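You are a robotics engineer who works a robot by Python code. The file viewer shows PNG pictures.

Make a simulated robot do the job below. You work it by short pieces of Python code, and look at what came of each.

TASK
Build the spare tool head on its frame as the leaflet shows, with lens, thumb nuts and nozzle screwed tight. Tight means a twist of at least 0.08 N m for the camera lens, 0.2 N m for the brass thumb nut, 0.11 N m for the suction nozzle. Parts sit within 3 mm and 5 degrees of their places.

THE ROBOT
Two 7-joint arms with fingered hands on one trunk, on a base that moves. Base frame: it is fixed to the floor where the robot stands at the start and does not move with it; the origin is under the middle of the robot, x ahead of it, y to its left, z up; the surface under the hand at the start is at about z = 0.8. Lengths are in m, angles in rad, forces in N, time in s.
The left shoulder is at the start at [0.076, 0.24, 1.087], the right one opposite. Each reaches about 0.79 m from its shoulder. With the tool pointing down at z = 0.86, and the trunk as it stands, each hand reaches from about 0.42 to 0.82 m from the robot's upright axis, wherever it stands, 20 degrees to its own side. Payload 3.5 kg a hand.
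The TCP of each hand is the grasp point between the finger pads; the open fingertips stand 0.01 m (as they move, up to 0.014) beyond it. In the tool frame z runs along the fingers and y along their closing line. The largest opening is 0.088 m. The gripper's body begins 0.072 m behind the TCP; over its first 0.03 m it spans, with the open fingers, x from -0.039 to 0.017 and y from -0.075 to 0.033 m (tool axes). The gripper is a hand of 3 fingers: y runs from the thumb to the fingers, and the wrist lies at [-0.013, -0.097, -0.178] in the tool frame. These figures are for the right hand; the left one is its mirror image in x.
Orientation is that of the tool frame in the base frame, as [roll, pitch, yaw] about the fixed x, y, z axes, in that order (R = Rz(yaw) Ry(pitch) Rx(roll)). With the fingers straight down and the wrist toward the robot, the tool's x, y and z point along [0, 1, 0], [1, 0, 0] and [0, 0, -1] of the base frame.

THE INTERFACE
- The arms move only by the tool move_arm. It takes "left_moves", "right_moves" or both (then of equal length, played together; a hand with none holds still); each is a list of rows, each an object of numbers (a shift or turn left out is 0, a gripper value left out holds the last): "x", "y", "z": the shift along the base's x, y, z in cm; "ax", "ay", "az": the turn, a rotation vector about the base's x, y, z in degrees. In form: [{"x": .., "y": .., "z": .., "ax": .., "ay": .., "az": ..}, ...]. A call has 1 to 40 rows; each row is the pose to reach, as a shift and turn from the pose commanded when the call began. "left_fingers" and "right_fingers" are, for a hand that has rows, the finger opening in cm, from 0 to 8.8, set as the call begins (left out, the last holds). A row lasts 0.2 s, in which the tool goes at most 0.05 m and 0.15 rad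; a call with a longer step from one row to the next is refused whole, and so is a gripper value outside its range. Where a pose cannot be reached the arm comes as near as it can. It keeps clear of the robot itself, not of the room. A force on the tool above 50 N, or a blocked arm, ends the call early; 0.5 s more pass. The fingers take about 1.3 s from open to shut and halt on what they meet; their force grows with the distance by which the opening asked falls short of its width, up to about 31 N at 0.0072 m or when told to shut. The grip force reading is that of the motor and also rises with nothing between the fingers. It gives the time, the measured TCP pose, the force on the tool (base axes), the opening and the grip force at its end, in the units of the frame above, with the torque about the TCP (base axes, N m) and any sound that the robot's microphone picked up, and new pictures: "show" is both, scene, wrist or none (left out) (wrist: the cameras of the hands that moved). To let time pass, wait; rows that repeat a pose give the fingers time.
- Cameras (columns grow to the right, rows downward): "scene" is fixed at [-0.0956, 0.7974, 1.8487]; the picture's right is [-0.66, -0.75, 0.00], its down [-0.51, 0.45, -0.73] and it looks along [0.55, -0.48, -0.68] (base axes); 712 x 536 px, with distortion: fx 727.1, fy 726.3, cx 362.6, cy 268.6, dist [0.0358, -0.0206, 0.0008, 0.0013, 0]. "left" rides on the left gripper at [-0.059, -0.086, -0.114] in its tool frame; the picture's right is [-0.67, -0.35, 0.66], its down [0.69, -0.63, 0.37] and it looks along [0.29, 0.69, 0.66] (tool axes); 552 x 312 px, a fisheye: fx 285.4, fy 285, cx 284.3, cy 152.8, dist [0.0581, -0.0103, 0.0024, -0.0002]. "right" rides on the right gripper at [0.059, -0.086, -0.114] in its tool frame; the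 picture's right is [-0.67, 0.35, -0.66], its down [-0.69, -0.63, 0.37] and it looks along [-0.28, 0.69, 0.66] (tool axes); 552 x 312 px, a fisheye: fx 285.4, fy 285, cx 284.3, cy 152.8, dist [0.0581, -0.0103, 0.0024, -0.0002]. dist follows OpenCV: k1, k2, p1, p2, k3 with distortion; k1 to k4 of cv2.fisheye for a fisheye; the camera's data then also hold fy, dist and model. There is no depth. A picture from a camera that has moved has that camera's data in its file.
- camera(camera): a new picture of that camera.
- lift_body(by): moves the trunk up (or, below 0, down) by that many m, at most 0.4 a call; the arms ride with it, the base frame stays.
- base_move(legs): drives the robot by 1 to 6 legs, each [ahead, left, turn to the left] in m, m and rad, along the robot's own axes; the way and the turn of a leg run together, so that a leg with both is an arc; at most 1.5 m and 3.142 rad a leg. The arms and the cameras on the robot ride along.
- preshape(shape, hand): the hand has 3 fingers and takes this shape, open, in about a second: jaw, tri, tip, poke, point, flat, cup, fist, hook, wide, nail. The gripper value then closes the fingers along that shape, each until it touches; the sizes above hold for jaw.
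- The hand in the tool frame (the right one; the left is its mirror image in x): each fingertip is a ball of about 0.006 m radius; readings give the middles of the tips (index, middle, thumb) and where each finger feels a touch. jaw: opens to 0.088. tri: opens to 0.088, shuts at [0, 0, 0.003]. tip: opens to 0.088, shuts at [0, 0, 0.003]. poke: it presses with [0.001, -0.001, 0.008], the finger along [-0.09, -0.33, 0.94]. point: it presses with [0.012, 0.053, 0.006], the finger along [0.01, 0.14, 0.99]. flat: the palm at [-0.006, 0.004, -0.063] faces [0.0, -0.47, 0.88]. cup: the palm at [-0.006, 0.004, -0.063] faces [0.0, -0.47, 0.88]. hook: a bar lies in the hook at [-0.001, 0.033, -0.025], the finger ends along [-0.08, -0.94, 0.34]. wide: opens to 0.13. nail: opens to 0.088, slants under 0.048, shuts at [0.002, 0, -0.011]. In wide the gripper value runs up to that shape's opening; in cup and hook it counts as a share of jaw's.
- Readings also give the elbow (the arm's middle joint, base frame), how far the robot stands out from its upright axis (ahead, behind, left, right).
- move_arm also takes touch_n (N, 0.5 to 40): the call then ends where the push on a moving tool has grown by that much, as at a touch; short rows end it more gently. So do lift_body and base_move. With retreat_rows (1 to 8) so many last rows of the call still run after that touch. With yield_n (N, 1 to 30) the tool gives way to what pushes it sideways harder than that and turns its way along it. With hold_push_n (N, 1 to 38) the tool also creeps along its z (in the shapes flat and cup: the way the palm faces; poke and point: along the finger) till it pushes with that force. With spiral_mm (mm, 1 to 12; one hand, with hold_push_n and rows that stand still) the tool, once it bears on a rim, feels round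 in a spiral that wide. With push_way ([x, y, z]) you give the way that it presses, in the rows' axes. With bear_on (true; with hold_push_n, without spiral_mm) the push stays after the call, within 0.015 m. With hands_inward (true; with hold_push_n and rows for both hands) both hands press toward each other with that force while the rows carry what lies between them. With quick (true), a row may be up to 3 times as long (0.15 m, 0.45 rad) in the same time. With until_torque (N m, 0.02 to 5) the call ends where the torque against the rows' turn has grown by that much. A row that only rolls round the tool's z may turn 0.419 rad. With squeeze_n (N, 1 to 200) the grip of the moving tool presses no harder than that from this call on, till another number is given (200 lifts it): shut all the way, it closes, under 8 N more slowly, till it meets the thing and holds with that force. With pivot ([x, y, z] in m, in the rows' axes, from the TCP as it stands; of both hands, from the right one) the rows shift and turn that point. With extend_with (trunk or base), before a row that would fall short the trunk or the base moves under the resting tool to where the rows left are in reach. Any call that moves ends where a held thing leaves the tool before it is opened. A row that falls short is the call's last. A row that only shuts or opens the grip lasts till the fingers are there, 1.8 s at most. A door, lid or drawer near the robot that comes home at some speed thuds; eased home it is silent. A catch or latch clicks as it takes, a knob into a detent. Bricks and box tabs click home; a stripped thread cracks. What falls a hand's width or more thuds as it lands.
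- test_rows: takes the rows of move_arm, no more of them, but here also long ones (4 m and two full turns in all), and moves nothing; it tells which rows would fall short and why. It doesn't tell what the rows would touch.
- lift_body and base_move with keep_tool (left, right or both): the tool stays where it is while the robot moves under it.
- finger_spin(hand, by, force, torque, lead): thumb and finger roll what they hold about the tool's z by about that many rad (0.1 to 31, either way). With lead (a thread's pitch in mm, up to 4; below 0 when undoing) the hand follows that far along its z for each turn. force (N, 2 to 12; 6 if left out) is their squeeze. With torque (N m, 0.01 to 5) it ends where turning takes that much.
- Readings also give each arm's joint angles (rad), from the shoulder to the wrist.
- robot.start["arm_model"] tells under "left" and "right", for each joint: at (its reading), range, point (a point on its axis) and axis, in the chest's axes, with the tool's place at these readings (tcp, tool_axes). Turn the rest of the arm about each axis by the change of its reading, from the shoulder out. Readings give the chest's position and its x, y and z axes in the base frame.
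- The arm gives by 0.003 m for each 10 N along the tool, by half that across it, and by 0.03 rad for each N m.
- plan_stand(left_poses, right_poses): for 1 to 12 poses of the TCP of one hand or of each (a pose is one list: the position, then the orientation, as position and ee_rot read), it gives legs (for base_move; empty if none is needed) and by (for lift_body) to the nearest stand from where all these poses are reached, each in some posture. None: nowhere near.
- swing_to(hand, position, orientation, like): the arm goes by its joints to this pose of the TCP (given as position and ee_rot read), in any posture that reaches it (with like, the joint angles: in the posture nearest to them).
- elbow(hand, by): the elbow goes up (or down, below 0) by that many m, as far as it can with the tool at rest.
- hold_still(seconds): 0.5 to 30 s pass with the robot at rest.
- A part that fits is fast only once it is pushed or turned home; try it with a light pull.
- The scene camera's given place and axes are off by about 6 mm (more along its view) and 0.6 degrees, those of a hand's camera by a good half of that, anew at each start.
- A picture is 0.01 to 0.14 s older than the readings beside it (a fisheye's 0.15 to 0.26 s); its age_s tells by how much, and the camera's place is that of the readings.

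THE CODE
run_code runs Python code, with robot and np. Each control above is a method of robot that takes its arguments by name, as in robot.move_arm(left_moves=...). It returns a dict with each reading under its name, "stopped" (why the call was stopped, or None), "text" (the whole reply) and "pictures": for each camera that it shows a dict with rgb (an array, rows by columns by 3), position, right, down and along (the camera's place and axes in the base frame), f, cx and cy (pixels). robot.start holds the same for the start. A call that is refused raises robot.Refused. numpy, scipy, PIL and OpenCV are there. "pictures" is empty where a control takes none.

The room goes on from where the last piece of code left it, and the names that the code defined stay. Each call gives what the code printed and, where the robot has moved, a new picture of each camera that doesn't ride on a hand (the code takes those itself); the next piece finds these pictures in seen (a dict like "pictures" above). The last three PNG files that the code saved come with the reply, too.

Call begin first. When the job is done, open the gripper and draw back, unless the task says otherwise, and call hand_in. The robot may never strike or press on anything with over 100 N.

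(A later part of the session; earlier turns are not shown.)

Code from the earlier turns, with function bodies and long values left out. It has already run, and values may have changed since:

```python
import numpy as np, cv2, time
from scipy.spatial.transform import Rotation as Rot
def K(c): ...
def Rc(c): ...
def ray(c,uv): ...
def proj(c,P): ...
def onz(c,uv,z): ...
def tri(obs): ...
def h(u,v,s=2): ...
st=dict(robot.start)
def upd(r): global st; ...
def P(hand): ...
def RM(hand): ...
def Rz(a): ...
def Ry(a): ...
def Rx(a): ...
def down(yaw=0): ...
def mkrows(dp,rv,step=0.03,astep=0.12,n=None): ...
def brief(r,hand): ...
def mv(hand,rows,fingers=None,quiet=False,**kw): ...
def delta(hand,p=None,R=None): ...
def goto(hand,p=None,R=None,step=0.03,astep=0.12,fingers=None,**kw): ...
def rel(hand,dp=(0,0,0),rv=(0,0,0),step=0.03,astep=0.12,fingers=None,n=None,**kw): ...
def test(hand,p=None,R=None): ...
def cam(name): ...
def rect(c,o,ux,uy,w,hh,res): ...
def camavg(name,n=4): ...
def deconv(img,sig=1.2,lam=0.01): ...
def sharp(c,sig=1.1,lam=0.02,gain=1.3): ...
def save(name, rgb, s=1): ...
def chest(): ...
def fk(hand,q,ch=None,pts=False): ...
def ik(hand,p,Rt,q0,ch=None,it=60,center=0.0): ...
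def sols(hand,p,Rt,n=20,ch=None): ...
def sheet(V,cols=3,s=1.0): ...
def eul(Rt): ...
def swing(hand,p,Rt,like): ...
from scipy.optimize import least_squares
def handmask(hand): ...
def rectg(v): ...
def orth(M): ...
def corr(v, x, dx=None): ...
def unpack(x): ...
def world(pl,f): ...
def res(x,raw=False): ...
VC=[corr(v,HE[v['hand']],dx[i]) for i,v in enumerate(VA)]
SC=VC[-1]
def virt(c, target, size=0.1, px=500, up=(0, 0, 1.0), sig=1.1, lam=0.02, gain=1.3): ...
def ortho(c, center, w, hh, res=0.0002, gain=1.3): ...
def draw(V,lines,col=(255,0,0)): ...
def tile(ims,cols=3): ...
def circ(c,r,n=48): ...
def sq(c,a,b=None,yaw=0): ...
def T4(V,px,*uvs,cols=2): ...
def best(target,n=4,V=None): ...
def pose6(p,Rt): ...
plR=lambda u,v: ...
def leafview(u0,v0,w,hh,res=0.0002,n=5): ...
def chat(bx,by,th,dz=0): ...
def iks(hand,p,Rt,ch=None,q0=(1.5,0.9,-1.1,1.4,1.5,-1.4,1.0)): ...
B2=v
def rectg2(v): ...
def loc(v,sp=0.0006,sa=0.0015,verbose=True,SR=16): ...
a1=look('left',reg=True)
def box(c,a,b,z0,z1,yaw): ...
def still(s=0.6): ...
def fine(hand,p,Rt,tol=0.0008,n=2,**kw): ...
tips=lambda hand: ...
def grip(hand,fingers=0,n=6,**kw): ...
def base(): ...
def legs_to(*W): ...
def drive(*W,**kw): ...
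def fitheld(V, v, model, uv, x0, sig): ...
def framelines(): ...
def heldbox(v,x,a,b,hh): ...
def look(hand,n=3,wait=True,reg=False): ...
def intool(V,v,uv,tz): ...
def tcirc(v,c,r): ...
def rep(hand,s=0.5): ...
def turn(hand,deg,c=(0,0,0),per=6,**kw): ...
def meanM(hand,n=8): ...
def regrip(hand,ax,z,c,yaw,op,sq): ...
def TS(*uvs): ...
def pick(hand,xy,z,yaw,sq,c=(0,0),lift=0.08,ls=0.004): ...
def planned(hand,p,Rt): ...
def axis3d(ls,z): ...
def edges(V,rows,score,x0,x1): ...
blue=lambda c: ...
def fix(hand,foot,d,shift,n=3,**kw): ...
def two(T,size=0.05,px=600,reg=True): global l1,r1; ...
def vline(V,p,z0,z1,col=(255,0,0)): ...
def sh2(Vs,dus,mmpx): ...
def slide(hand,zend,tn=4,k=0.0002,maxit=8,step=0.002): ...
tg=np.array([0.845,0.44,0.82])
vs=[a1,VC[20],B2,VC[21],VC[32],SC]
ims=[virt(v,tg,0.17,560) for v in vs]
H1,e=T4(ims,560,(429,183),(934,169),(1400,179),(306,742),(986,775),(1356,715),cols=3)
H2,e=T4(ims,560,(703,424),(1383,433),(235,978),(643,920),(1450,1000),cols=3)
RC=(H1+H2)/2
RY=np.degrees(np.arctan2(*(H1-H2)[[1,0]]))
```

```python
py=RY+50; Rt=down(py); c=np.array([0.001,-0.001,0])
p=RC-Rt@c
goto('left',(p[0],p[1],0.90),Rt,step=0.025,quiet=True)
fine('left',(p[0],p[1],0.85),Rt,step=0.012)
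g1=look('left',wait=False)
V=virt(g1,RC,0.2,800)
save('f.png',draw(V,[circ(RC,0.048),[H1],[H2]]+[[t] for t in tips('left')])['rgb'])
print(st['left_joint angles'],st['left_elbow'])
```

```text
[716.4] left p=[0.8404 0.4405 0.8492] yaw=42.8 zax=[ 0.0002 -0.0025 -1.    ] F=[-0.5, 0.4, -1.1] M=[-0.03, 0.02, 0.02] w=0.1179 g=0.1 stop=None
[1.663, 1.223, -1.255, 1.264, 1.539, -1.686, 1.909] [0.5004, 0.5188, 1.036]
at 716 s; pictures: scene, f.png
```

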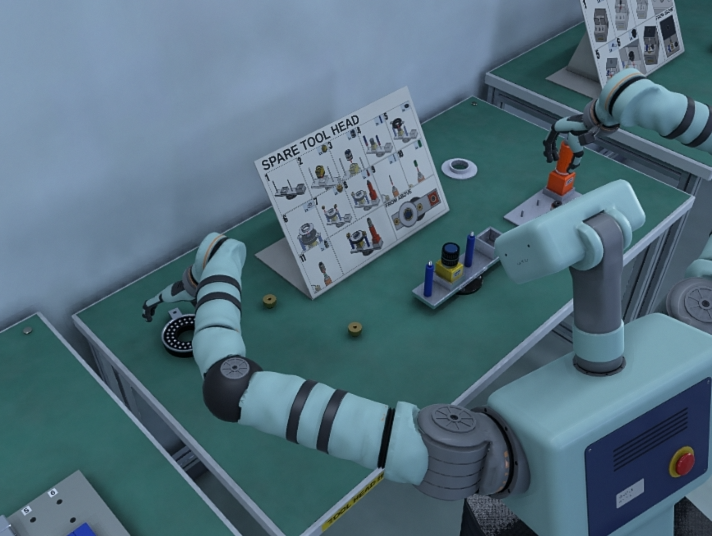

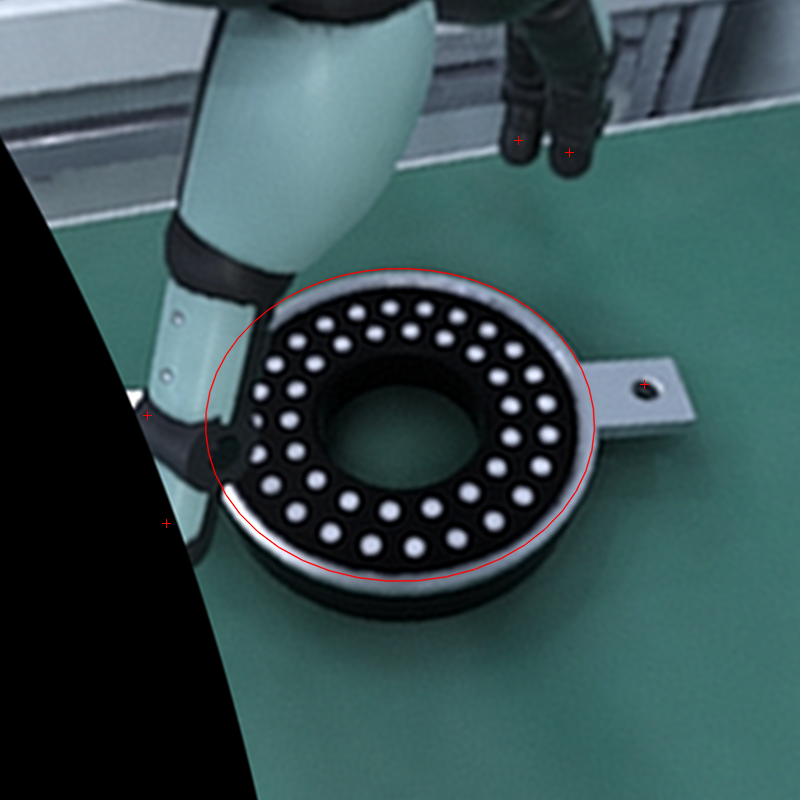

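```python
g=pick('left',RC+[-0.0004,-0.0008,0],0.8125,py,15,c=c)
if g is not None:
    print(st['left_fingertips'])
    g2=look('left',wait=False)
    r=rel('left',(0,0,0.03),step=0.004); rep('left')
    g3=look('left',wait=False)
    ims=[virt(v,v['tcp'],0.18,800) for v in (g2,g3)]
    save('f.png',tile(ims,2))
```

```text
left p=[0.8406 0.4389 0.815 ] yaw=42.5 tilt=[-0.0074  0.0013] F=[-1.1, 0.0, 4.5] Fm=[-1.03, -0.46, 3.89] M=[-0.15, 0.17, -0.06] w=0.0837 g=15.4
  touch [[-0.0046, 0.0472, -0.0044], [0.0083, 0.0468, 0.0038], [-0.0008, -0.0486, -0.0032]]
[[-0.0052, 0.0508, 0.001], [0.0098, 0.051, 0.004], [0.0002, -0.0526, -0.0007]]
[725.9] left p=[0.8423 0.439  0.8313] yaw=42.6 zax=[-0.0041  0.0112 -0.9999] F=[-0.2, -0.1, -0.9] M=[-0.03, 0.01, 0.0] w=0.0239 g=15.5 stop=stopped in row 7 (left hand): the held thing left the tool; the commanded pose is now the measured one
   > left joints allow a turn about the tool's z of: [1.745, -0.873]
   > stopped in row 7 (left hand): the held thing left the tool; the commanded pose is now the measured one
  left p=[0.8422 0.4391 0.8315] yaw=42.6 tilt=[-0.0027  0.0097] F=[0.2, -0.6, -0.3] Fm=[0.23, 0.02, -0.06] M=[0.01, -0.01, 0.0] w=0.0105 g=0.1
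at 727 s; pictures: scene, f.png
```

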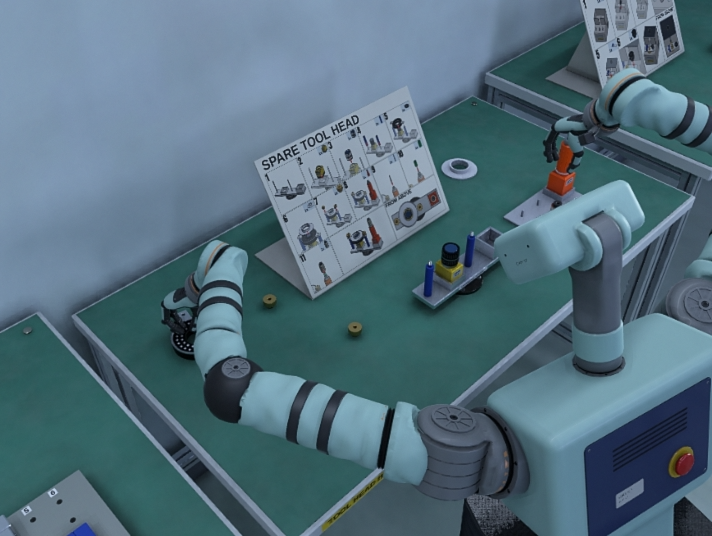

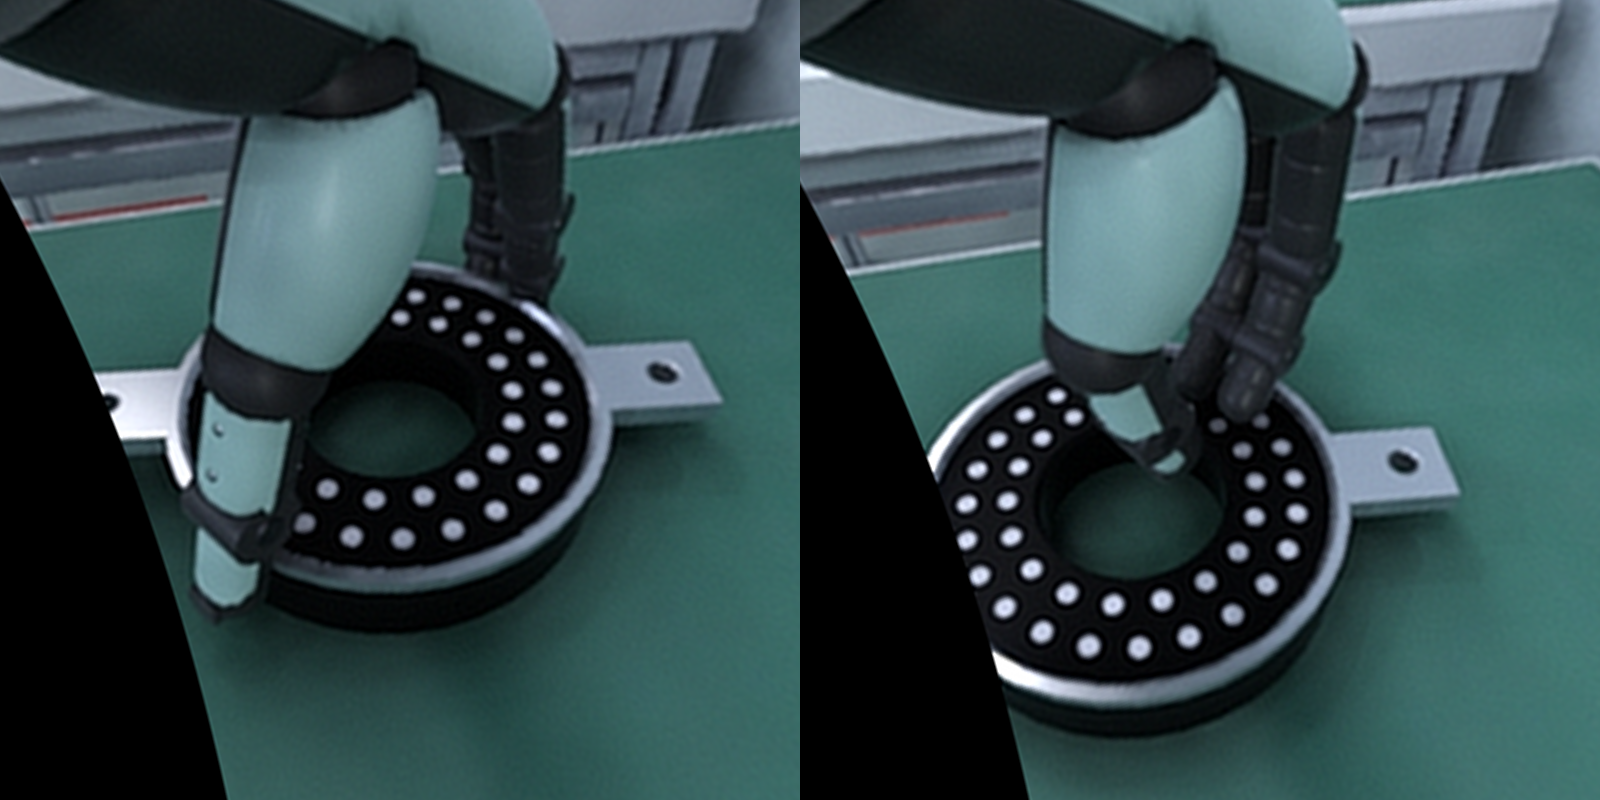

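```python
rel('left',(0,0,0.04),step=0.01,quiet=True)
grip('left',11.0,n=6,quiet=True)
goto('left',(0.80,0.49,0.885),down(40),quiet=True); g4=look('left')
goto('left',(0.83,0.50,0.885),down(-20),quiet=True); g5=look('left')
ims=[virt(v,RC,0.18,800) for v in (g4,g5)]
save('f.png',tile(ims,2))
```

```text
at 735 s; pictures: scene, f.png
```

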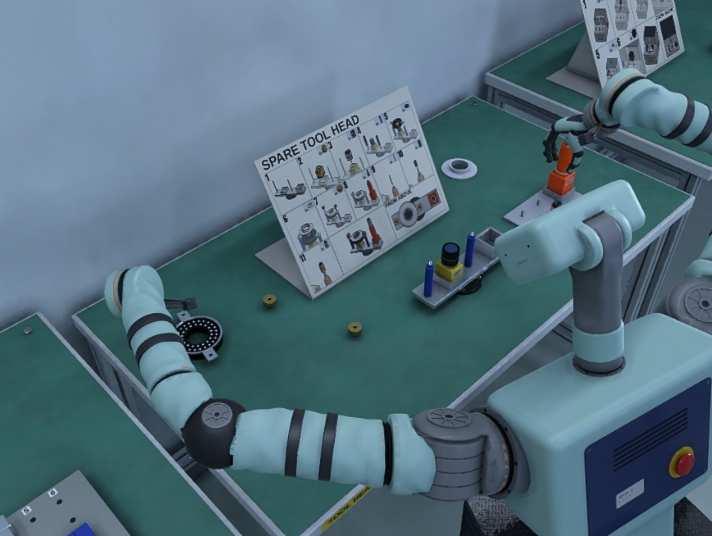

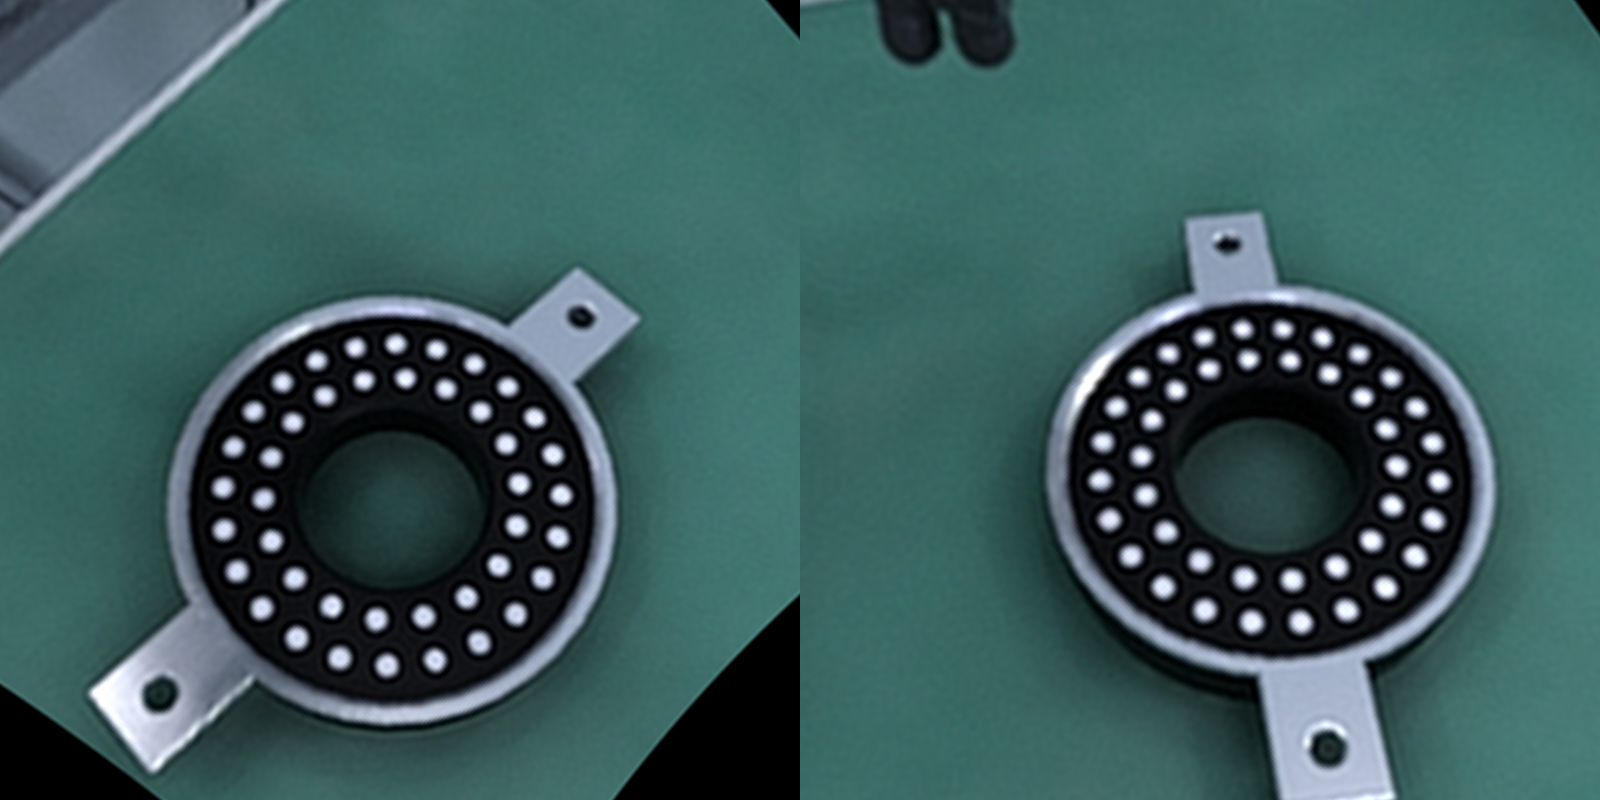

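```python
H1,e=T4(ims,800,(581,316),(1227,242)); print(H1,e)
H2,e=T4(ims,800,(159,693),(1326,745)); print(H2,e)
RC=(H1+H2)/2; RY=np.degrees(np.arctan2(*(H1-H2)[[1,0]])); print(RC,RY,np.linalg.norm(H1-H2))
from scipy import ndimage as ndi
def leds(V,thr=140,amin=80,amax=700):
    g=V['rgb'].min(2); lab,nn=ndi.label(g>thr); out=[]
    for i,sl in enumerate(ndi.find_objects(lab)):
        m=lab[sl]==i+1; a=m.sum()
        if amin<a<amax and a>0.62*m.size and 0.5<m.shape[0]/m.shape[1]<1.6:
            y,x=ndi.center_of_mass(m); out.append((x+sl[1].start,y+sl[0].start))
    return np.array(out)
La,Lb=leds(ims[0]),leds(ims[1]); print(len(La),len(Lb))
Pa=onz(ims[0],La,0.817); Pb=onz(ims[1],Lb,0.817); X=[]
for i,q in enumerate(Pa):
    j=np.argmin(np.linalg.norm(Pb-q,axis=1))
    if np.linalg.norm(Pb[j]-q)<0.004: X.append(tri([(ims[0],La[i]),(ims[1],Lb[j])])[0])
X=(np.array(X)-RC)@Rz(RY); rr=np.hypot(X[:,0],X[:,1]); an=np.degrees(np.arctan2(X[:,1],X[:,0]))
print(X.mean(0),X[:,2].std()); print(np.sort(an[rr>0.032]).round(1),rr[rr>0.032].mean()); print(np.sort(an[rr<0.032]).round(1),rr[rr<0.032].mean())
print('OD',np.linalg.norm(onz(ims[0],(168,510),RC[2])-onz(ims[0],(618,510),RC[2])))
```

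```text
[0.8853 0.4233 0.8189] [0.3 0.3]
[0.7619 0.4372 0.818 ] [0. 0.]
[0.8236 0.4303 0.8184] -6.428811034004892 0.12422032925010505
42 42
[ 0.0001 -0.0001 -0.0035] 0.00022757986068074084
[-179.7 -164.7 -149.6 -134.6 -119.5 -104.7  -89.7  -74.9  -59.9  -45.   -30.1  -15.2   -0.1   14.9   29.8   44.9   59.8   74.8   89.5  104.7  119.8  134.9
  150.1  165.1] 0.037170986812375593
[-179.7 -159.4 -139.5 -119.5  -99.5  -79.9  -59.9  -40.   -20.3   -0.1   19.8   39.8   59.6   79.7   99.5  119.6  139.8  160.1] 0.02813675493176409
OD 0.09595861794255238
at 735 s; pictures: none, as the robot has not moved
```

```python
py=RY+50; Rt=down(py); c=np.array([0.001,-0.001,0]); p=RC-Rt@c
goto('left',(p[0],p[1],0.86),Rt,step=0.025,quiet=True)
grip('left',10.4,n=5,quiet=True)
fine('left',(p[0],p[1],0.83),Rt,step=0.01); print(st['left_fingertips'])
r=rel('left',(0,0,-0.03),step=0.001,touch_n=2); r=rep('left'); print(r.get('left_touch'),st['left_fingertips'])
```

```text
[743.6] left p=[0.8254 0.4313 0.8298] yaw=43.5 zax=[-0.0011  0.0003 -1.    ] F=[-0.4, -0.2, 0.7] M=[-0.01, -0.01, -0.05] w=0.104 g=0.1 stop=None
[[-0.0045, 0.0571, -0.0025], [0.0092, 0.0581, -0.0009], [-0.0011, -0.058, -0.0024]]
[749.5] left p=[0.8254 0.4307 0.8042] yaw=43.5 zax=[-0.0003  0.0011 -1.    ] F=[0.2, 0.0, 0.2] M=[0.02, 0.03, 0.02] w=0.104 g=0.0 stop=stopped in row 27 (left hand): the force on the tool changed by as much as was asked; the commanded pose now lies on the row's line, as far along as the tool got
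   > left joints allow a turn about the tool's z of: [2.094, -1.047]
   > stopped in row 27 (left hand): the force on the tool changed by as much as was asked; the commanded pose now lies on the row's line, as far along as the tool got
  left p=[0.8254 0.4308 0.8042] yaw=43.5 tilt=[-0.0011  0.0003] F=[0.3, 0.2, 0.5] Fm=[0.2, -0.23, 0.16] M=[0.01, -0.02, -0.03] w=0.104 g=0.1
None [[-0.0045, 0.0571, -0.0025], [0.0092, 0.0581, -0.0009], [-0.0011, -0.058, -0.0024]]
at 750 s; pictures: scene
```

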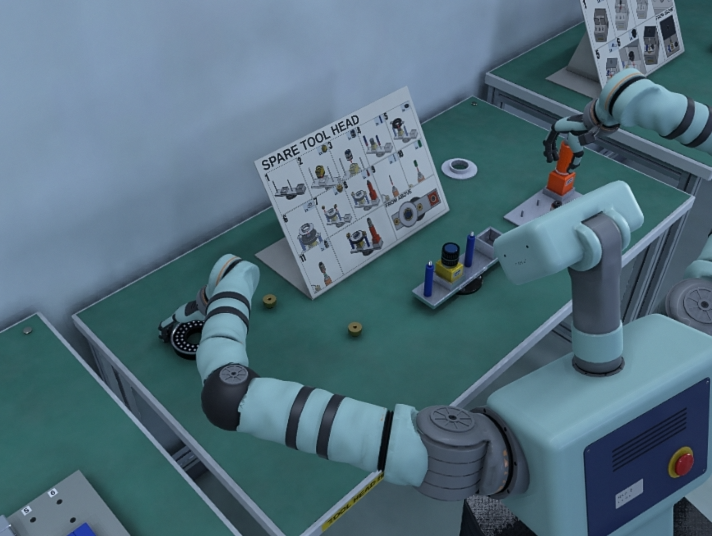

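```python
rel('left',(0,0,0.002),quiet=True)
grip('left',0,n=10,squeeze_n=8,quiet=True); r=rep('left',1.0); print(r.get('left_touch'),st['left_fingertips'])
LED=np.array([(0.0372*np.cos(a),0.0372*np.sin(a),-0.0035) for a in np.radians(np.arange(0,360,15))]+[(0.0281*np.cos(a),0.0281*np.sin(a),-0.0035) for a in np.radians(np.arange(0,360,20))])
def ringfit(v,C,Rr,verbose=True):
    V=virt(v,C,0.16,700); U=leds(V,130,60,700); x=np.zeros(6)
    W=lambda x:LED@(Rot.from_rotvec(x[3:]).as_matrix()@Rr).T+C+x[:3]
    best_=None
    for du in np.arange(-24,25,4):
        for dv in np.arange(-32,33,4):
            D=np.linalg.norm(proj(V,W(x))[:,None]+[du,dv]-U[None],axis=2).min(0); sc=np.minimum(D,9).sum()
            if best_ is None or sc<best_[0]: best_=(sc,du,dv)
    x[:3]=(V['right']*best_[1]+V['down']*best_[2])*0.16/700
    for thr in (14,10,6,3):
        D=np.linalg.norm(proj(V,W(x))[:,None]-U[None],axis=2); j=D.argmin(0); ok=D.min(0)<thr
        s=least_squares(lambda x:np.r_[(proj(V,W(x)[j[ok]])-U[ok]).ravel(),x[:3]/0.02,x[3:]/0.2],x,x_scale=0.001); x=s.x
    Cn=C+x[:3]; Rn=Rot.from_rotvec(x[3:]).as_matrix()@Rr
    if verbose: print('ring n',ok.sum(),'rms',np.sqrt(np.mean(s.fun[:-6]**2)).round(2),'C',Cn,'yaw',np.degrees(np.arctan2(Rn[1,0],Rn[0,0])).round(2),'normal',Rn[:,2],'in tool',v['R'].T@(Cn-v['tcp']))
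    return Cn,Rn,draw(V,[[q] for q in W(x)]+[[Cn+Rn[:,0]*sg*0.062] for sg in(1,-1)])
g6=look('left',wait=False); Cn,Rn,V1=ringfit(g6,RC,Rz(RY))
Ct=g6['R'].T@(Cn-g6['tcp']); Rrt=g6['R'].T@Rn
r=rel('left',(0,0,0.007),step=0.001); r=rep('left',1.0); print(r.get('left_touch'))
g7=look('left',wait=False); Cn,Rn,V2=ringfit(g7,g7['tcp']+g7['R']@Ct,g7['R']@Rrt)
save('f.png',tile([V1,V2],2))
```

```text
left p=[0.8241 0.4315 0.8088] yaw=44.0 tilt=[0.0062 0.0046] F=[-0.8, -0.2, 2.8] Fm=[-0.4, -1.01, 3.27] M=[0.06, -0.06, -0.03] w=0.0952 g=8.0
[[-0.0048, 0.0477, -0.0113], [0.008, 0.0476, 0.0021], [-0.0002, -0.0464, -0.0111]] [[-0.0051, 0.0549, -0.0011], [0.0085, 0.0508, 0.0019], [0.0001, -0.0525, 0.0004]]
ring n 21 rms 0.17 C [0.8247 0.4302 0.8198] yaw -6.0 normal [ 0.0001 -0.0026  1.    ] in tool [-0.0005 -0.0001 -0.0109]
[755.7] left p=[0.8244 0.4328 0.8136] yaw=44.0 zax=[-0.0017  0.0026 -1.    ] F=[-0.1, 0.3, -1.4] M=[0.0, -0.03, 0.04] w=0.0947 g=8.1 stop=None
   > left_touch: [[-0.0056, 0.0472, -0.0091], [0.0083, 0.0474, 0.0027], [0.0003, -0.0478, -0.0094]]
   > left joints allow a turn about the tool's z of: [2.094, -1.047]
  left p=[0.8244 0.4329 0.8133] yaw=44.1 tilt=[0.0005 0.0032] F=[0.4, -0.2, -1.2] Fm=[-0.02, -0.08, -1.82] M=[0.0, 0.01, 0.01] w=0.0947 g=8.0
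[[-0.0052, 0.0484, -0.0088], [0.0073, 0.0473, 0.0026], [-0.0005, -0.0484, -0.0096]]
ring n 23 rms 0.28 C [0.8254 0.4318 0.8226] yaw -5.84 normal [ 0.0058 -0.0019  1.    ] in tool [-0.0004 -0.0004 -0.0094]
at 757 s; pictures: scene, f.png
```

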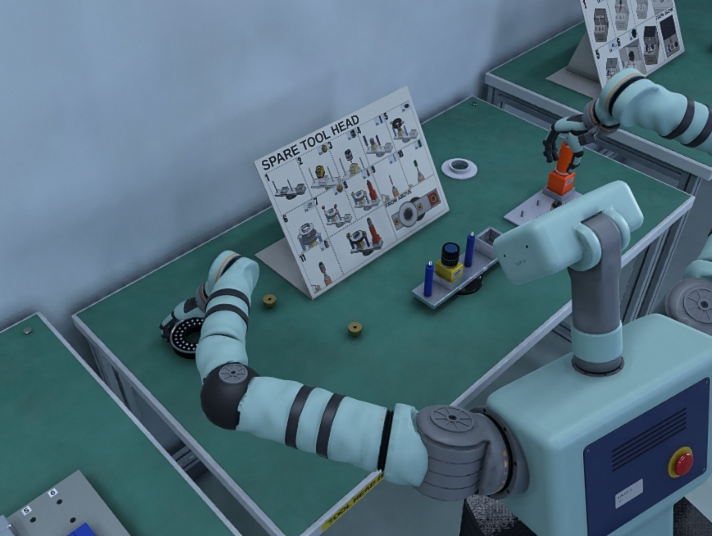

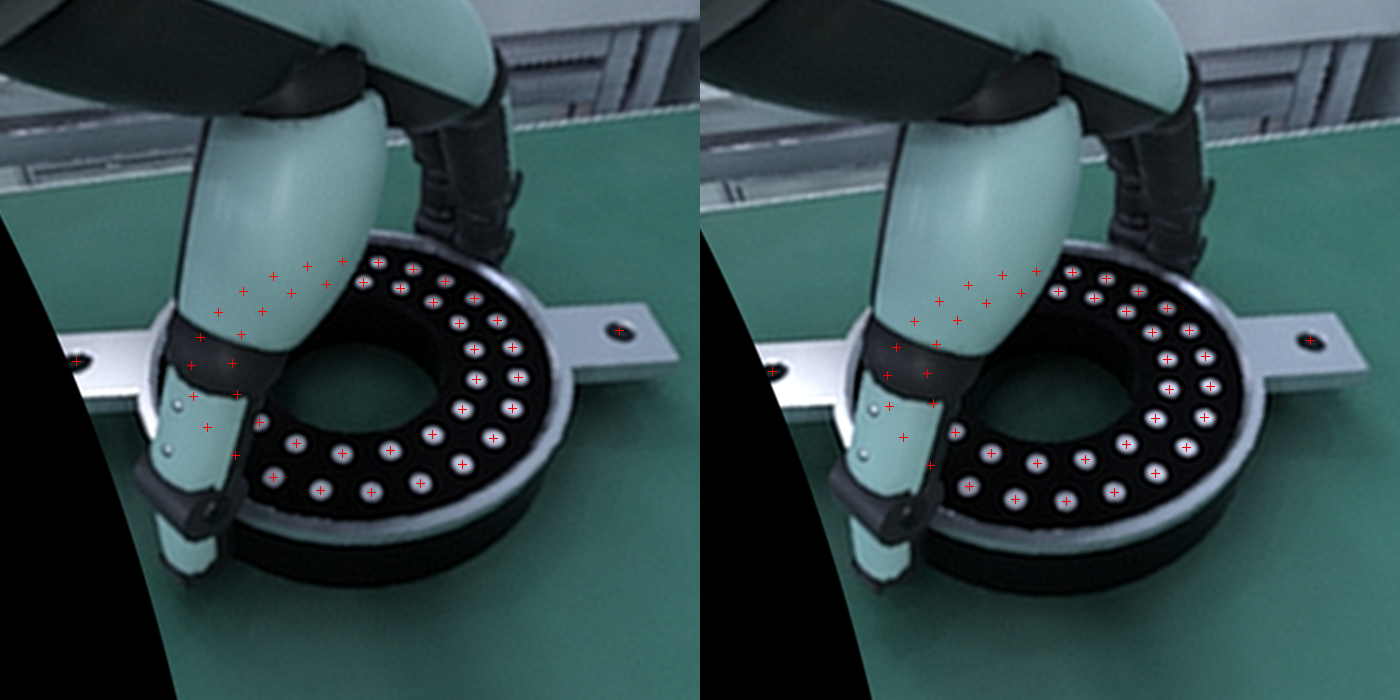

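```python
def ringupd(hand='left',reg=False,wait=True):
    global Ct,Rrt,Cn,Rn,gv
    gv=look(hand,wait=wait,reg=reg); Cn,Rn,V=ringfit(gv,gv['tcp']+gv['R']@Ct,gv['R']@Rrt)
    Ct=gv['R'].T@(Cn-gv['tcp']); Rrt=gv['R'].T@Rn; return V
rel('left',(0,0,0.003),step=0.001,quiet=True)
for i in range(4):
    r=rep('left',8); V=ringupd(wait=False)
print(r.get('left_touch'))
```

```text
left p=[0.8253 0.4317 0.8165] yaw=44.1 tilt=[0.0005 0.0032] F=[-0.8, 0.5, -2.7] Fm=[-0.03, 0.09, -1.93] M=[0.01, 0.03, 0.0] w=0.0947 g=7.7
ring n 21 rms 0.19 C [0.8254 0.4307 0.8262] yaw -5.87 normal [0.0088 0.0006 1.    ] in tool [-0.0005 -0.0006 -0.0097]
  left p=[0.8253 0.4317 0.8165] yaw=44.1 tilt=[0.0005 0.0032] F=[0.5, -0.3, -1.9] Fm=[-0.06, 0.03, -1.94] M=[-0.02, -0.01, -0.01] w=0.0937 g=8.1
ring n 22 rms 0.29 C [0.8252 0.4311 0.8254] yaw -6.0 normal [0.0152 0.0001 0.9999] in tool [-0.0001 -0.0005 -0.0089]
  left p=[0.8253 0.4317 0.8165] yaw=44.1 tilt=[0.0005 0.0032] F=[0.2, -0.3, -2.1] Fm=[0.04, 0.07, -1.93] M=[-0.02, 0.01, 0.01] w=0.0948 g=7.6
ring n 20 rms 0.2 C [0.825  0.4311 0.8259] yaw -6.03 normal [-0.0027  0.0187  0.9998] in tool [ 0.     -0.0007 -0.0094]
  left p=[0.8253 0.4317 0.8165] yaw=44.1 tilt=[0.0005 0.0032] F=[-0.1, -0.7, -2.1] Fm=[0.06, 0.01, -1.97] M=[0.02, 0.01, 0.0] w=0.0951 g=7.7
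ring n 22 rms 0.26 C [0.8253 0.4309 0.8258] yaw -5.56 normal [-0.0166  0.0361  0.9992] in tool [-0.0003 -0.0005 -0.0093]
[[-0.0042, 0.0472, -0.0086], [0.0077, 0.0473, 0.0029], [0.0004, -0.0485, -0.0104]]
at 790 s; pictures: scene
```

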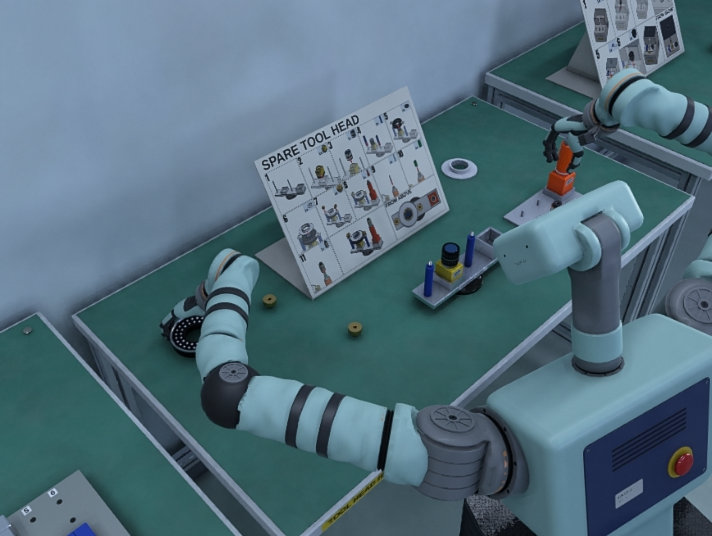

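```python
for i in range(5):
    r=rep('left',5); V=ringupd(wait=False)
print(r.get('left_touch'),st['left_fingertips'])
save('f.png',V['rgb'])
```

```text
left p=[0.8253 0.4317 0.8165] yaw=44.1 tilt=[0.0005 0.0032] F=[0.1, -0.3, -1.4] Fm=[-0.06, -0.16, -1.85] M=[0.0, 0.05, 0.03] w=0.0951 g=8.2
ring n 22 rms 0.27 C [0.8253 0.4309 0.8259] yaw -5.48 normal [-0.0143  0.0342  0.9993] in tool [-0.0003 -0.0006 -0.0093]
  left p=[0.8253 0.4317 0.8165] yaw=44.1 tilt=[0.0005 0.0032] F=[-0.1, 0.2, -1.5] Fm=[-0.01, 0.03, -1.91] M=[0.0, 0.0, 0.03] w=0.0927 g=8.2
ring n 20 rms 0.2 C [0.8249 0.4307 0.8247] yaw -6.09 normal [0.0287 0.0079 0.9996] in tool [-0.0003 -0.001  -0.0082]
  left p=[0.8253 0.4317 0.8165] yaw=44.1 tilt=[0.0005 0.0032] F=[-0.3, 0.2, -1.6] Fm=[-0.05, -0.12, -1.97] M=[-0.02, 0.0, -0.03] w=0.094 g=8.1
ring n 22 rms 0.27 C [0.8249 0.431  0.8248] yaw -5.81 normal [-0.0147  0.0381  0.9992] in tool [ 0.     -0.0008 -0.0083]
  left p=[0.8253 0.4317 0.8165] yaw=44.1 tilt=[0.0005 0.0032] F=[-0.7, 0.7, -1.3] Fm=[-0.05, 0.08, -2.03] M=[-0.01, 0.0, 0.02] w=0.0934 g=7.8
ring n 20 rms 0.18 C [0.8249 0.4311 0.8248] yaw -5.59 normal [0.025  0.019  0.9995] in tool [ 0.0001 -0.0008 -0.0083]
  left p=[0.8253 0.4317 0.8165] yaw=44.1 tilt=[0.0005 0.0032] F=[0.2, 0.5, -1.9] Fm=[0.06, 0.02, -2.0] M=[0.0, 0.01, 0.0] w=0.0938 g=7.3
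ring n 22 rms 0.3 C [0.825  0.4312 0.8246] yaw -5.7 normal [0.0193 0.0183 0.9996] in tool [ 0.0001 -0.0006 -0.0081]
[[-0.0045, 0.047, -0.007], [0.0082, 0.0466, 0.0029], [0.0005, -0.0472, -0.0095]] [[-0.0051, 0.0518, 0.001], [0.0095, 0.0501, 0.0027], [-0.0003, -0.0523, -0.0009]]
at 815 s; pictures: scene, f.png
```

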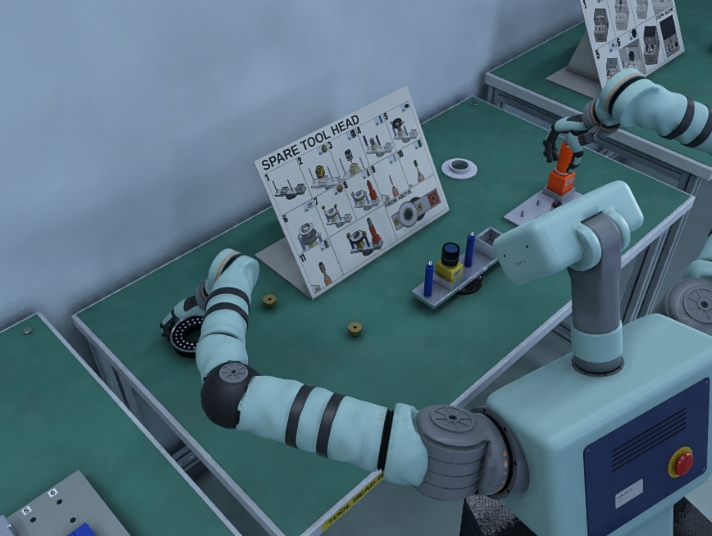

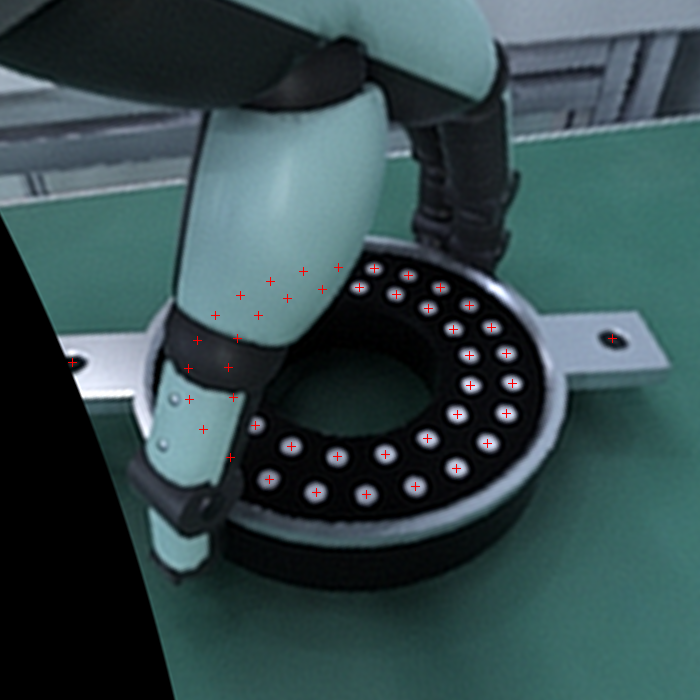

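```python
r=rel('left',(0,0,-0.012),step=0.001,touch_n=2.5,quiet=True); rep('left')
grip('left',10.4,n=5,squeeze_n=200,quiet=True); rep('left')
Ct=RM('left').T@(np.array([0.825,0.431,0.8185])-P('left')); V=ringupd()
py=np.degrees(np.arctan2(Rn[1,0],Rn[0,0]))+50; p=Cn-down(py)@np.array([0,-0.0005,0])
goto('left',(p[0],p[1],0.8058),down(py),quiet=True); rep('left')
grip('left',9.2,n=6,quiet=True); r=rep('left',1.0); print(r.get('left_touch'),st['left_fingertips'])
V=ringupd(wait=False)
```

```text
left p=[0.8265 0.4313 0.8125] yaw=44.1 tilt=[0.0026 0.0067] F=[-0.8, 0.5, -0.1] Fm=[-0.23, -0.11, -0.22] M=[0.08, -0.03, -0.03] w=0.0942 g=8.2
  left p=[0.8248 0.4306 0.811 ] yaw=44.1 tilt=[-0.0017  0.0026] F=[-0.3, 0.0, 0.8] Fm=[0.19, -0.47, -0.01] M=[0.01, -0.05, 0.01] w=0.1031 g=0.1
ring n 26 rms 0.23 C [0.8241 0.4304 0.82  ] yaw -5.61 normal [ 0.0026 -0.0037  1.    ] in tool [-0.0001 -0.001  -0.0083]
  left p=[0.8234 0.4318 0.8057] yaw=44.1 tilt=[-0.0002  0.004 ] F=[0.3, -0.2, 0.5] Fm=[0.82, 0.23, 0.48] M=[0.05, -0.03, 0.02] w=0.1031 g=0.0
  left p=[0.8232 0.4316 0.8075] yaw=44.1 tilt=[0.0047 0.0046] F=[-0.2, 0.3, 5.1] Fm=[-1.22, -0.77, 4.04] M=[0.06, -0.08, 0.02] w=0.0947 g=12.0
[[-0.005, 0.0498, -0.0111], [0.0092, 0.0491, 0.002], [-0.0011, -0.0466, -0.0106]] [[-0.0048, 0.055, -0.0009], [0.0102, 0.0526, 0.0017], [-0.0007, -0.0515, 0.0014]]
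ring n 20 rms 0.22 C [0.825  0.4314 0.819 ] yaw -5.19 normal [0.0019 0.0002 1.    ] in tool [-0.0009  0.0015 -0.0112]
at 824 s; pictures: scene
```

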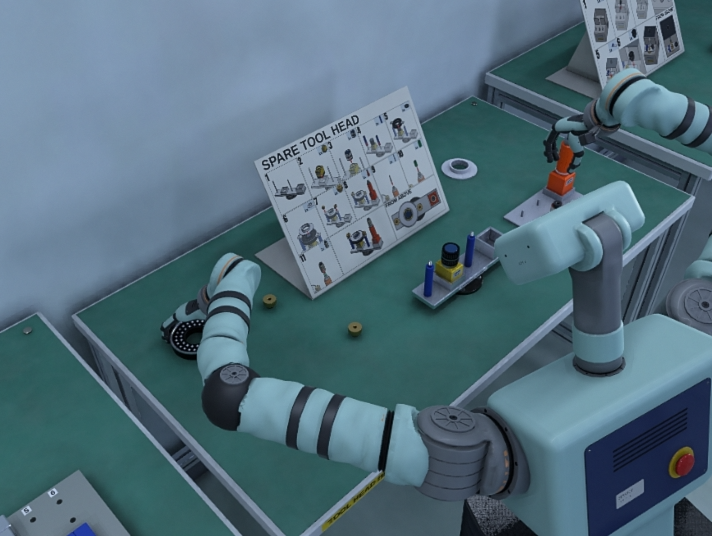

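```python
r=rel('left',(0,0,0.010),step=0.001,quiet=True)
for i in range(5):
    r=rep('left',5); V=ringupd(wait=False)
print(r.get('left_touch'),st['left_fingertips'])
```

```text
left p=[0.8262 0.4308 0.8182] yaw=44.1 tilt=[0.0019 0.0032] F=[-0.6, 0.2, -1.2] Fm=[-0.03, -0.16, -0.9] M=[0.04, 0.0, 0.03] w=0.0939 g=8.6
ring n 21 rms 0.31 C [0.8271 0.4321 0.8239] yaw -4.85 normal [0.0689 0.0479 0.9965] in tool [-0.0005  0.0017 -0.0061]
  left p=[0.8245 0.4308 0.818 ] yaw=44.1 tilt=[0.0004 0.0018] F=[0.1, -0.3, 2.1] Fm=[0.24, -0.01, -0.18] M=[-0.05, 0.08, -0.01] w=0.091 g=2.7
ring n 24 rms 0.19 C [0.8252 0.4308 0.8189] yaw -5.0 normal [ 0.0017 -0.0029  1.    ] in tool [-0.0002  0.0005 -0.001 ]
  left p=[0.8247 0.431  0.8176] yaw=44.1 tilt=[0.0019 0.0032] F=[0.8, 0.7, 1.3] Fm=[0.28, -0.14, 1.39] M=[0.02, -0.02, 0.0] w=0.0904 g=0.9
ring n 24 rms 0.25 C [0.825  0.4306 0.8189] yaw -5.08 normal [ 0.0005 -0.0053  1.    ] in tool [-0.0002 -0.0002 -0.0013]
  left p=[0.8247 0.431  0.8176] yaw=44.1 tilt=[0.0012 0.0039] F=[-0.4, 0.1, 1.8] Fm=[0.43, -0.05, 1.54] M=[0.01, 0.01, -0.04] w=0.0906 g=0.7
ring n 24 rms 0.22 C [0.8249 0.4305 0.8189] yaw -5.07 normal [ 0.0002 -0.0048  1.    ] in tool [-0.0002 -0.0002 -0.0013]
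  left p=[0.8247 0.431  0.8176] yaw=44.1 tilt=[0.0012 0.0039] F=[0.7, -0.6, 1.2] Fm=[0.29, -0.04, 1.38] M=[-0.03, 0.0, -0.03] w=0.0906 g=1.1
ring n 24 rms 0.25 C [0.8249 0.4305 0.8189] yaw -5.08 normal [-0.0001 -0.005   1.    ] in tool [-0.0002 -0.0002 -0.0013]
[[-0.0049, 0.0482, -0.0021], [0.0084, 0.0476, 0.002], [0.0001, -0.0479, -0.002]] [[-0.0043, 0.054, 0.0006], [0.0106, 0.0515, 0.0019], [0.0, -0.0544, 0.0001]]
at 852 s; pictures: scene
```

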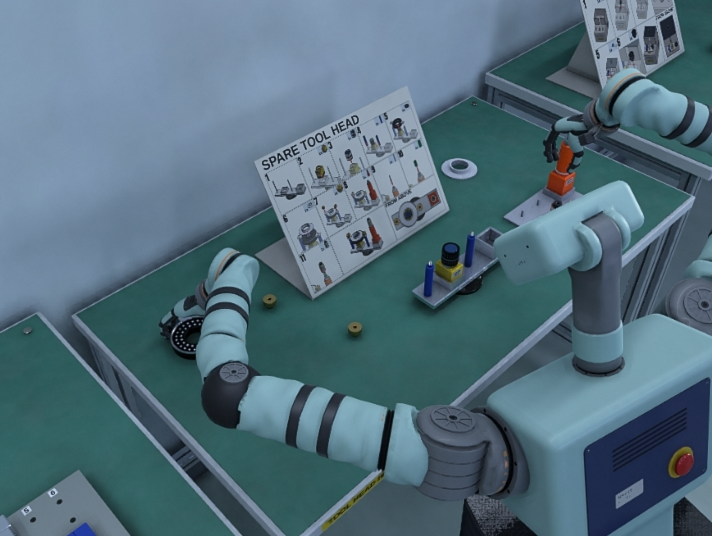

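```python
def ringgrab(sq,off=50,z=0.8058):
    global Ct
    grip('left',10.4,n=5,quiet=True); V=ringupd()
    py=np.degrees(np.arctan2(Rn[1,0],Rn[0,0]))+off; p=Cn-down(py)@np.array([0,-0.001,0])
    goto('left',(p[0],p[1],z),down(py),step=0.004,quiet=True); rep('left')
    grip('left',0,n=10,squeeze_n=sq,quiet=True); r=rep('left',0.6); print(r.get('left_touch'),st['left_fingertips'])
    Ct=RM('left').T@(Cn-P('left')); V=ringupd(wait=False)
ringgrab(6)
r=rel('left',(0,0,0.010),step=0.001,quiet=True)
for i in range(6):
    r=rep('left',5); V=ringupd(wait=False)
print(r.get('left_touch'),st['left_fingertips'])
```

```text
ring n 29 rms 0.38 C [0.826  0.4317 0.8193] yaw -5.1 normal [-0.0011 -0.004   1.    ] in tool [-0.0002  0.     -0.0023]
  left p=[0.8256 0.4327 0.8044] yaw=45.2 tilt=[ 0.0054 -0.0031] F=[-0.6, -0.5, -0.1] Fm=[-0.19, -0.46, 0.4] M=[0.02, 0.02, -0.02] w=0.1055 g=0.1
  left p=[0.8247 0.4321 0.8084] yaw=45.0 tilt=[0.0103 0.0018] F=[-0.7, 0.3, 5.8] Fm=[-0.77, -0.23, 5.24] M=[0.09, -0.12, -0.01] w=0.0946 g=6.0
[[-0.0064, 0.0478, -0.0104], [0.0089, 0.0507, 0.0061], [0.0003, -0.0482, -0.0119]] [[-0.005, 0.0537, 0.0], [0.0088, 0.0507, 0.0025], [-0.0003, -0.0539, -0.0001]]
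ring n 22 rms 0.2 C [0.826  0.4307 0.8197] yaw -5.25 normal [ 0.0014 -0.0018  1.    ] in tool [-0.0023 -0.0003 -0.0114]
  left p=[0.8258 0.4329 0.8145] yaw=45.1 tilt=[ 0.0047 -0.0024] F=[0.1, -0.2, -2.1] Fm=[0.01, 0.05, -1.96] M=[0.02, 0.0, -0.01] w=0.094 g=5.5
ring n 22 rms 0.18 C [0.8269 0.4307 0.8229] yaw -6.02 normal [ 0.0742 -0.0035  0.9972] in tool [-0.0028 -0.001  -0.0086]
  left p=[0.8258 0.4329 0.8145] yaw=45.1 tilt=[ 0.0047 -0.0024] F=[0.5, 0.3, -1.6] Fm=[-0.12, -0.04, -1.73] M=[0.03, -0.02, -0.02] w=0.0936 g=6.4
ring n 21 rms 0.17 C [0.8271 0.4308 0.8227] yaw -6.03 normal [0.0665 0.0063 0.9978] in tool [-0.0029 -0.0008 -0.0083]
  left p=[0.8258 0.4329 0.8146] yaw=45.1 tilt=[ 0.0047 -0.0024] F=[-0.2, 0.1, -1.9] Fm=[0.04, 0.09, -1.72] M=[0.03, -0.02, 0.01] w=0.0936 g=6.5
ring n 22 rms 0.23 C [0.8272 0.4309 0.8225] yaw -6.06 normal [0.0654 0.0056 0.9978] in tool [-0.0029 -0.0007 -0.0081]
  left p=[0.8258 0.4329 0.8145] yaw=45.1 tilt=[ 0.0047 -0.0024] F=[0.4, 0.0, -1.9] Fm=[0.01, 0.0, -1.86] M=[0.02, -0.02, -0.01] w=0.0931 g=6.0
ring n 21 rms 0.17 C [0.827  0.4303 0.8225] yaw -5.94 normal [ 0.0646 -0.0028  0.9979] in tool [-0.0032 -0.0012 -0.0081]
  left p=[0.8258 0.4329 0.8145] yaw=45.1 tilt=[ 0.0047 -0.0024] F=[0.5, 1.2, -1.5] Fm=[0.09, 0.06, -1.83] M=[-0.02, -0.03, 0.01] w=0.0931 g=6.1
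ring n 22 rms 0.17 C [0.827  0.4303 0.8224] yaw -5.93 normal [ 0.0643 -0.0032  0.9979] in tool [-0.0032 -0.0012 -0.008 ]
  left p=[0.8258 0.4329 0.8146] yaw=45.1 tilt=[ 0.0047 -0.0024] F=[0.9, -0.2, -1.7] Fm=[0.05, 0.07, -1.68] M=[0.0, 0.01, 0.0] w=0.0932 g=5.9
ring n 21 rms 0.29 C [0.8271 0.4306 0.8222] yaw -5.86 normal [0.0528 0.0244 0.9983] in tool [-0.0029 -0.0009 -0.0078]
[[-0.0059, 0.0465, -0.005], [0.0088, 0.0458, 0.0035], [-0.001, -0.0477, -0.0111]] [[-0.0048, 0.0518, 0.0008], [0.0104, 0.0495, 0.0028], [0.0001, -0.0542, -0.0009]]
at 891 s; pictures: scene
```

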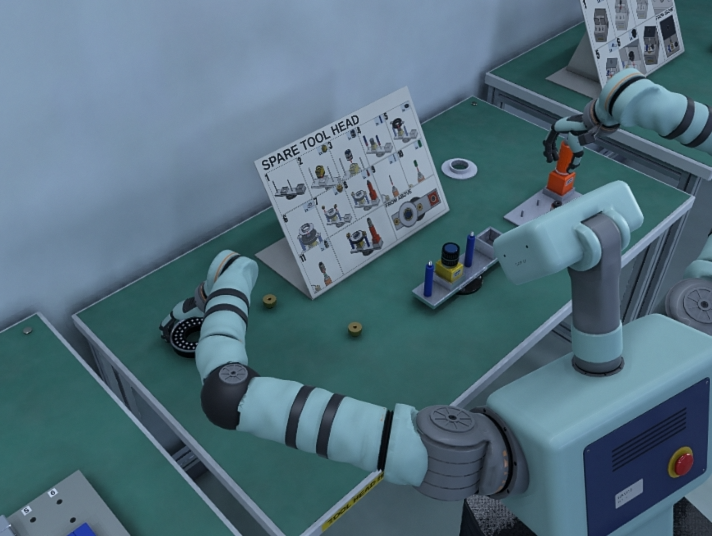

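```python
def ringgrab(sq,off=50,z=0.807,c=(0.0012,-0.001)):
    global Ct
    grip('left',10.5,n=5,quiet=True); V=ringupd()
    py=np.degrees(np.arctan2(Rn[1,0],Rn[0,0]))+off
    p=Cn-down(py)@np.array([c[0],c[1],0]); goto('left',(p[0],p[1],z),down(py),step=0.004,quiet=True); still()
    Ct=RM('left').T@(Cn-P('left')); 
    for i in range(4):
        V=ringupd(); er=Ct-np.array([c[0],c[1],-0.0128])
        if np.abs(er).max()<0.0008: break
        rel('left',RM('left')@er*0.8,n=2,quiet=True)
    grip('left',0,n=8,squeeze_n=sq,quiet=True); r=rep('left',0.5); print(r.get('left_touch'),st['left_fingertips'])
    V=ringupd(wait=False)
r=rel('left',(0,0,-0.008),step=0.001,touch_n=2.5,quiet=True)
ringgrab(8)
r=rel('left',(0,0,0.016),step=0.0015,quiet=True)
for i in range(4):
    r=rep('left',3); V=ringupd(wait=False)
print(r.get('left_touch'),st['left_fingertips'])
for yaw in (-36,): print(iks('left',(0.6113,-0.0305,0.92),down(yaw),q0=st['left_joint angles']))
```

```text
ring n 28 rms 0.2 C [0.8269 0.4303 0.8192] yaw -6.2 normal [ 0.0011 -0.0024  1.    ] in tool [-0.0029 -0.0007 -0.0077]
ring n 25 rms 0.21 C [0.8275 0.4303 0.8188] yaw -6.11 normal [ 0.0018 -0.0038  1.    ] in tool [ 0.0012 -0.0003 -0.0117]
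ring n 20 rms 0.17 C [0.8267 0.4309 0.8196] yaw -6.17 normal [ 0.0005 -0.0019  1.    ] in tool [ 0.001  -0.0011 -0.0131]
  left p=[0.8276 0.4306 0.8093] yaw=43.6 tilt=[ 0.0067 -0.0019] F=[-1.0, 0.2, 4.8] Fm=[-1.24, -0.81, 4.99] M=[0.08, -0.04, -0.05] w=0.0937 g=8.4
[[-0.0052, 0.0478, -0.0101], [0.0078, 0.0503, 0.0046], [-0.0002, -0.0473, -0.0108]] [[-0.0046, 0.0524, 0.0002], [0.0091, 0.0516, 0.0025], [-0.0003, -0.0516, -0.0003]]
ring n 21 rms 0.22 C [0.8268 0.431  0.8197] yaw -6.06 normal [ 0.0003 -0.0009  1.    ] in tool [ 0.0011 -0.0003 -0.0103]
  left p=[0.8279 0.4297 0.8224] yaw=43.6 tilt=[ 0.0032 -0.0039] F=[-0.6, 0.4, -2.0] Fm=[0.03, 0.17, -1.99] M=[-0.01, -0.03, 0.0] w=0.0933 g=8.1
ring n 19 rms 0.16 C [0.8275 0.4304 0.8313] yaw -5.81 normal [-0.0267  0.0425  0.9987] in tool [ 0.0012 -0.0005 -0.0088]
  left p=[0.8279 0.4297 0.8224] yaw=43.6 tilt=[ 0.0032 -0.0039] F=[-0.1, 0.3, -1.7] Fm=[-0.09, -0.05, -1.89] M=[0.0, 0.04, -0.01] w=0.0933 g=8.7
ring n 21 rms 0.18 C [0.8274 0.4301 0.8314] yaw -5.99 normal [-0.0084  0.0275  0.9996] in tool [ 0.001  -0.0007 -0.0089]
  left p=[0.8279 0.4297 0.8224] yaw=43.6 tilt=[ 0.0032 -0.0039] F=[-0.1, -0.1, -2.7] Fm=[0.12, -0.02, -1.96] M=[-0.01, -0.02, 0.03] w=0.0944 g=7.8
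ring n 21 rms 0.18 C [0.8276 0.4299 0.8318] yaw -5.49 normal [0.0013 0.0303 0.9995] in tool [ 0.0008 -0.0008 -0.0093]
  left p=[0.8279 0.4297 0.8224] yaw=43.6 tilt=[ 0.0032 -0.0039] F=[-0.8, 0.2, -2.3] Fm=[-0.12, -0.01, -2.07] M=[0.02, -0.02, 0.01] w=0.0952 g=7.9
ring n 21 rms 0.2 C [0.8271 0.43   0.832 ] yaw -6.12 normal [-0.0056  0.0353  0.9994] in tool [ 0.0012 -0.001  -0.0095]
[[-0.0065, 0.0476, -0.0088], [0.0077, 0.0461, 0.0032], [-0.0008, -0.0478, -0.0095]] [[-0.0059, 0.0515, -0.0001], [0.0095, 0.0509, 0.0031], [0.0018, -0.0526, -0.0007]]
(array([ 1.99,  0.6 , -1.2 ,  1.69,  1.65, -1.63,  1.6 ]), np.float64(0.0), np.float64(0.83), array([0.55, 0.32, 1.06]))
at 915 s; pictures: scene
```

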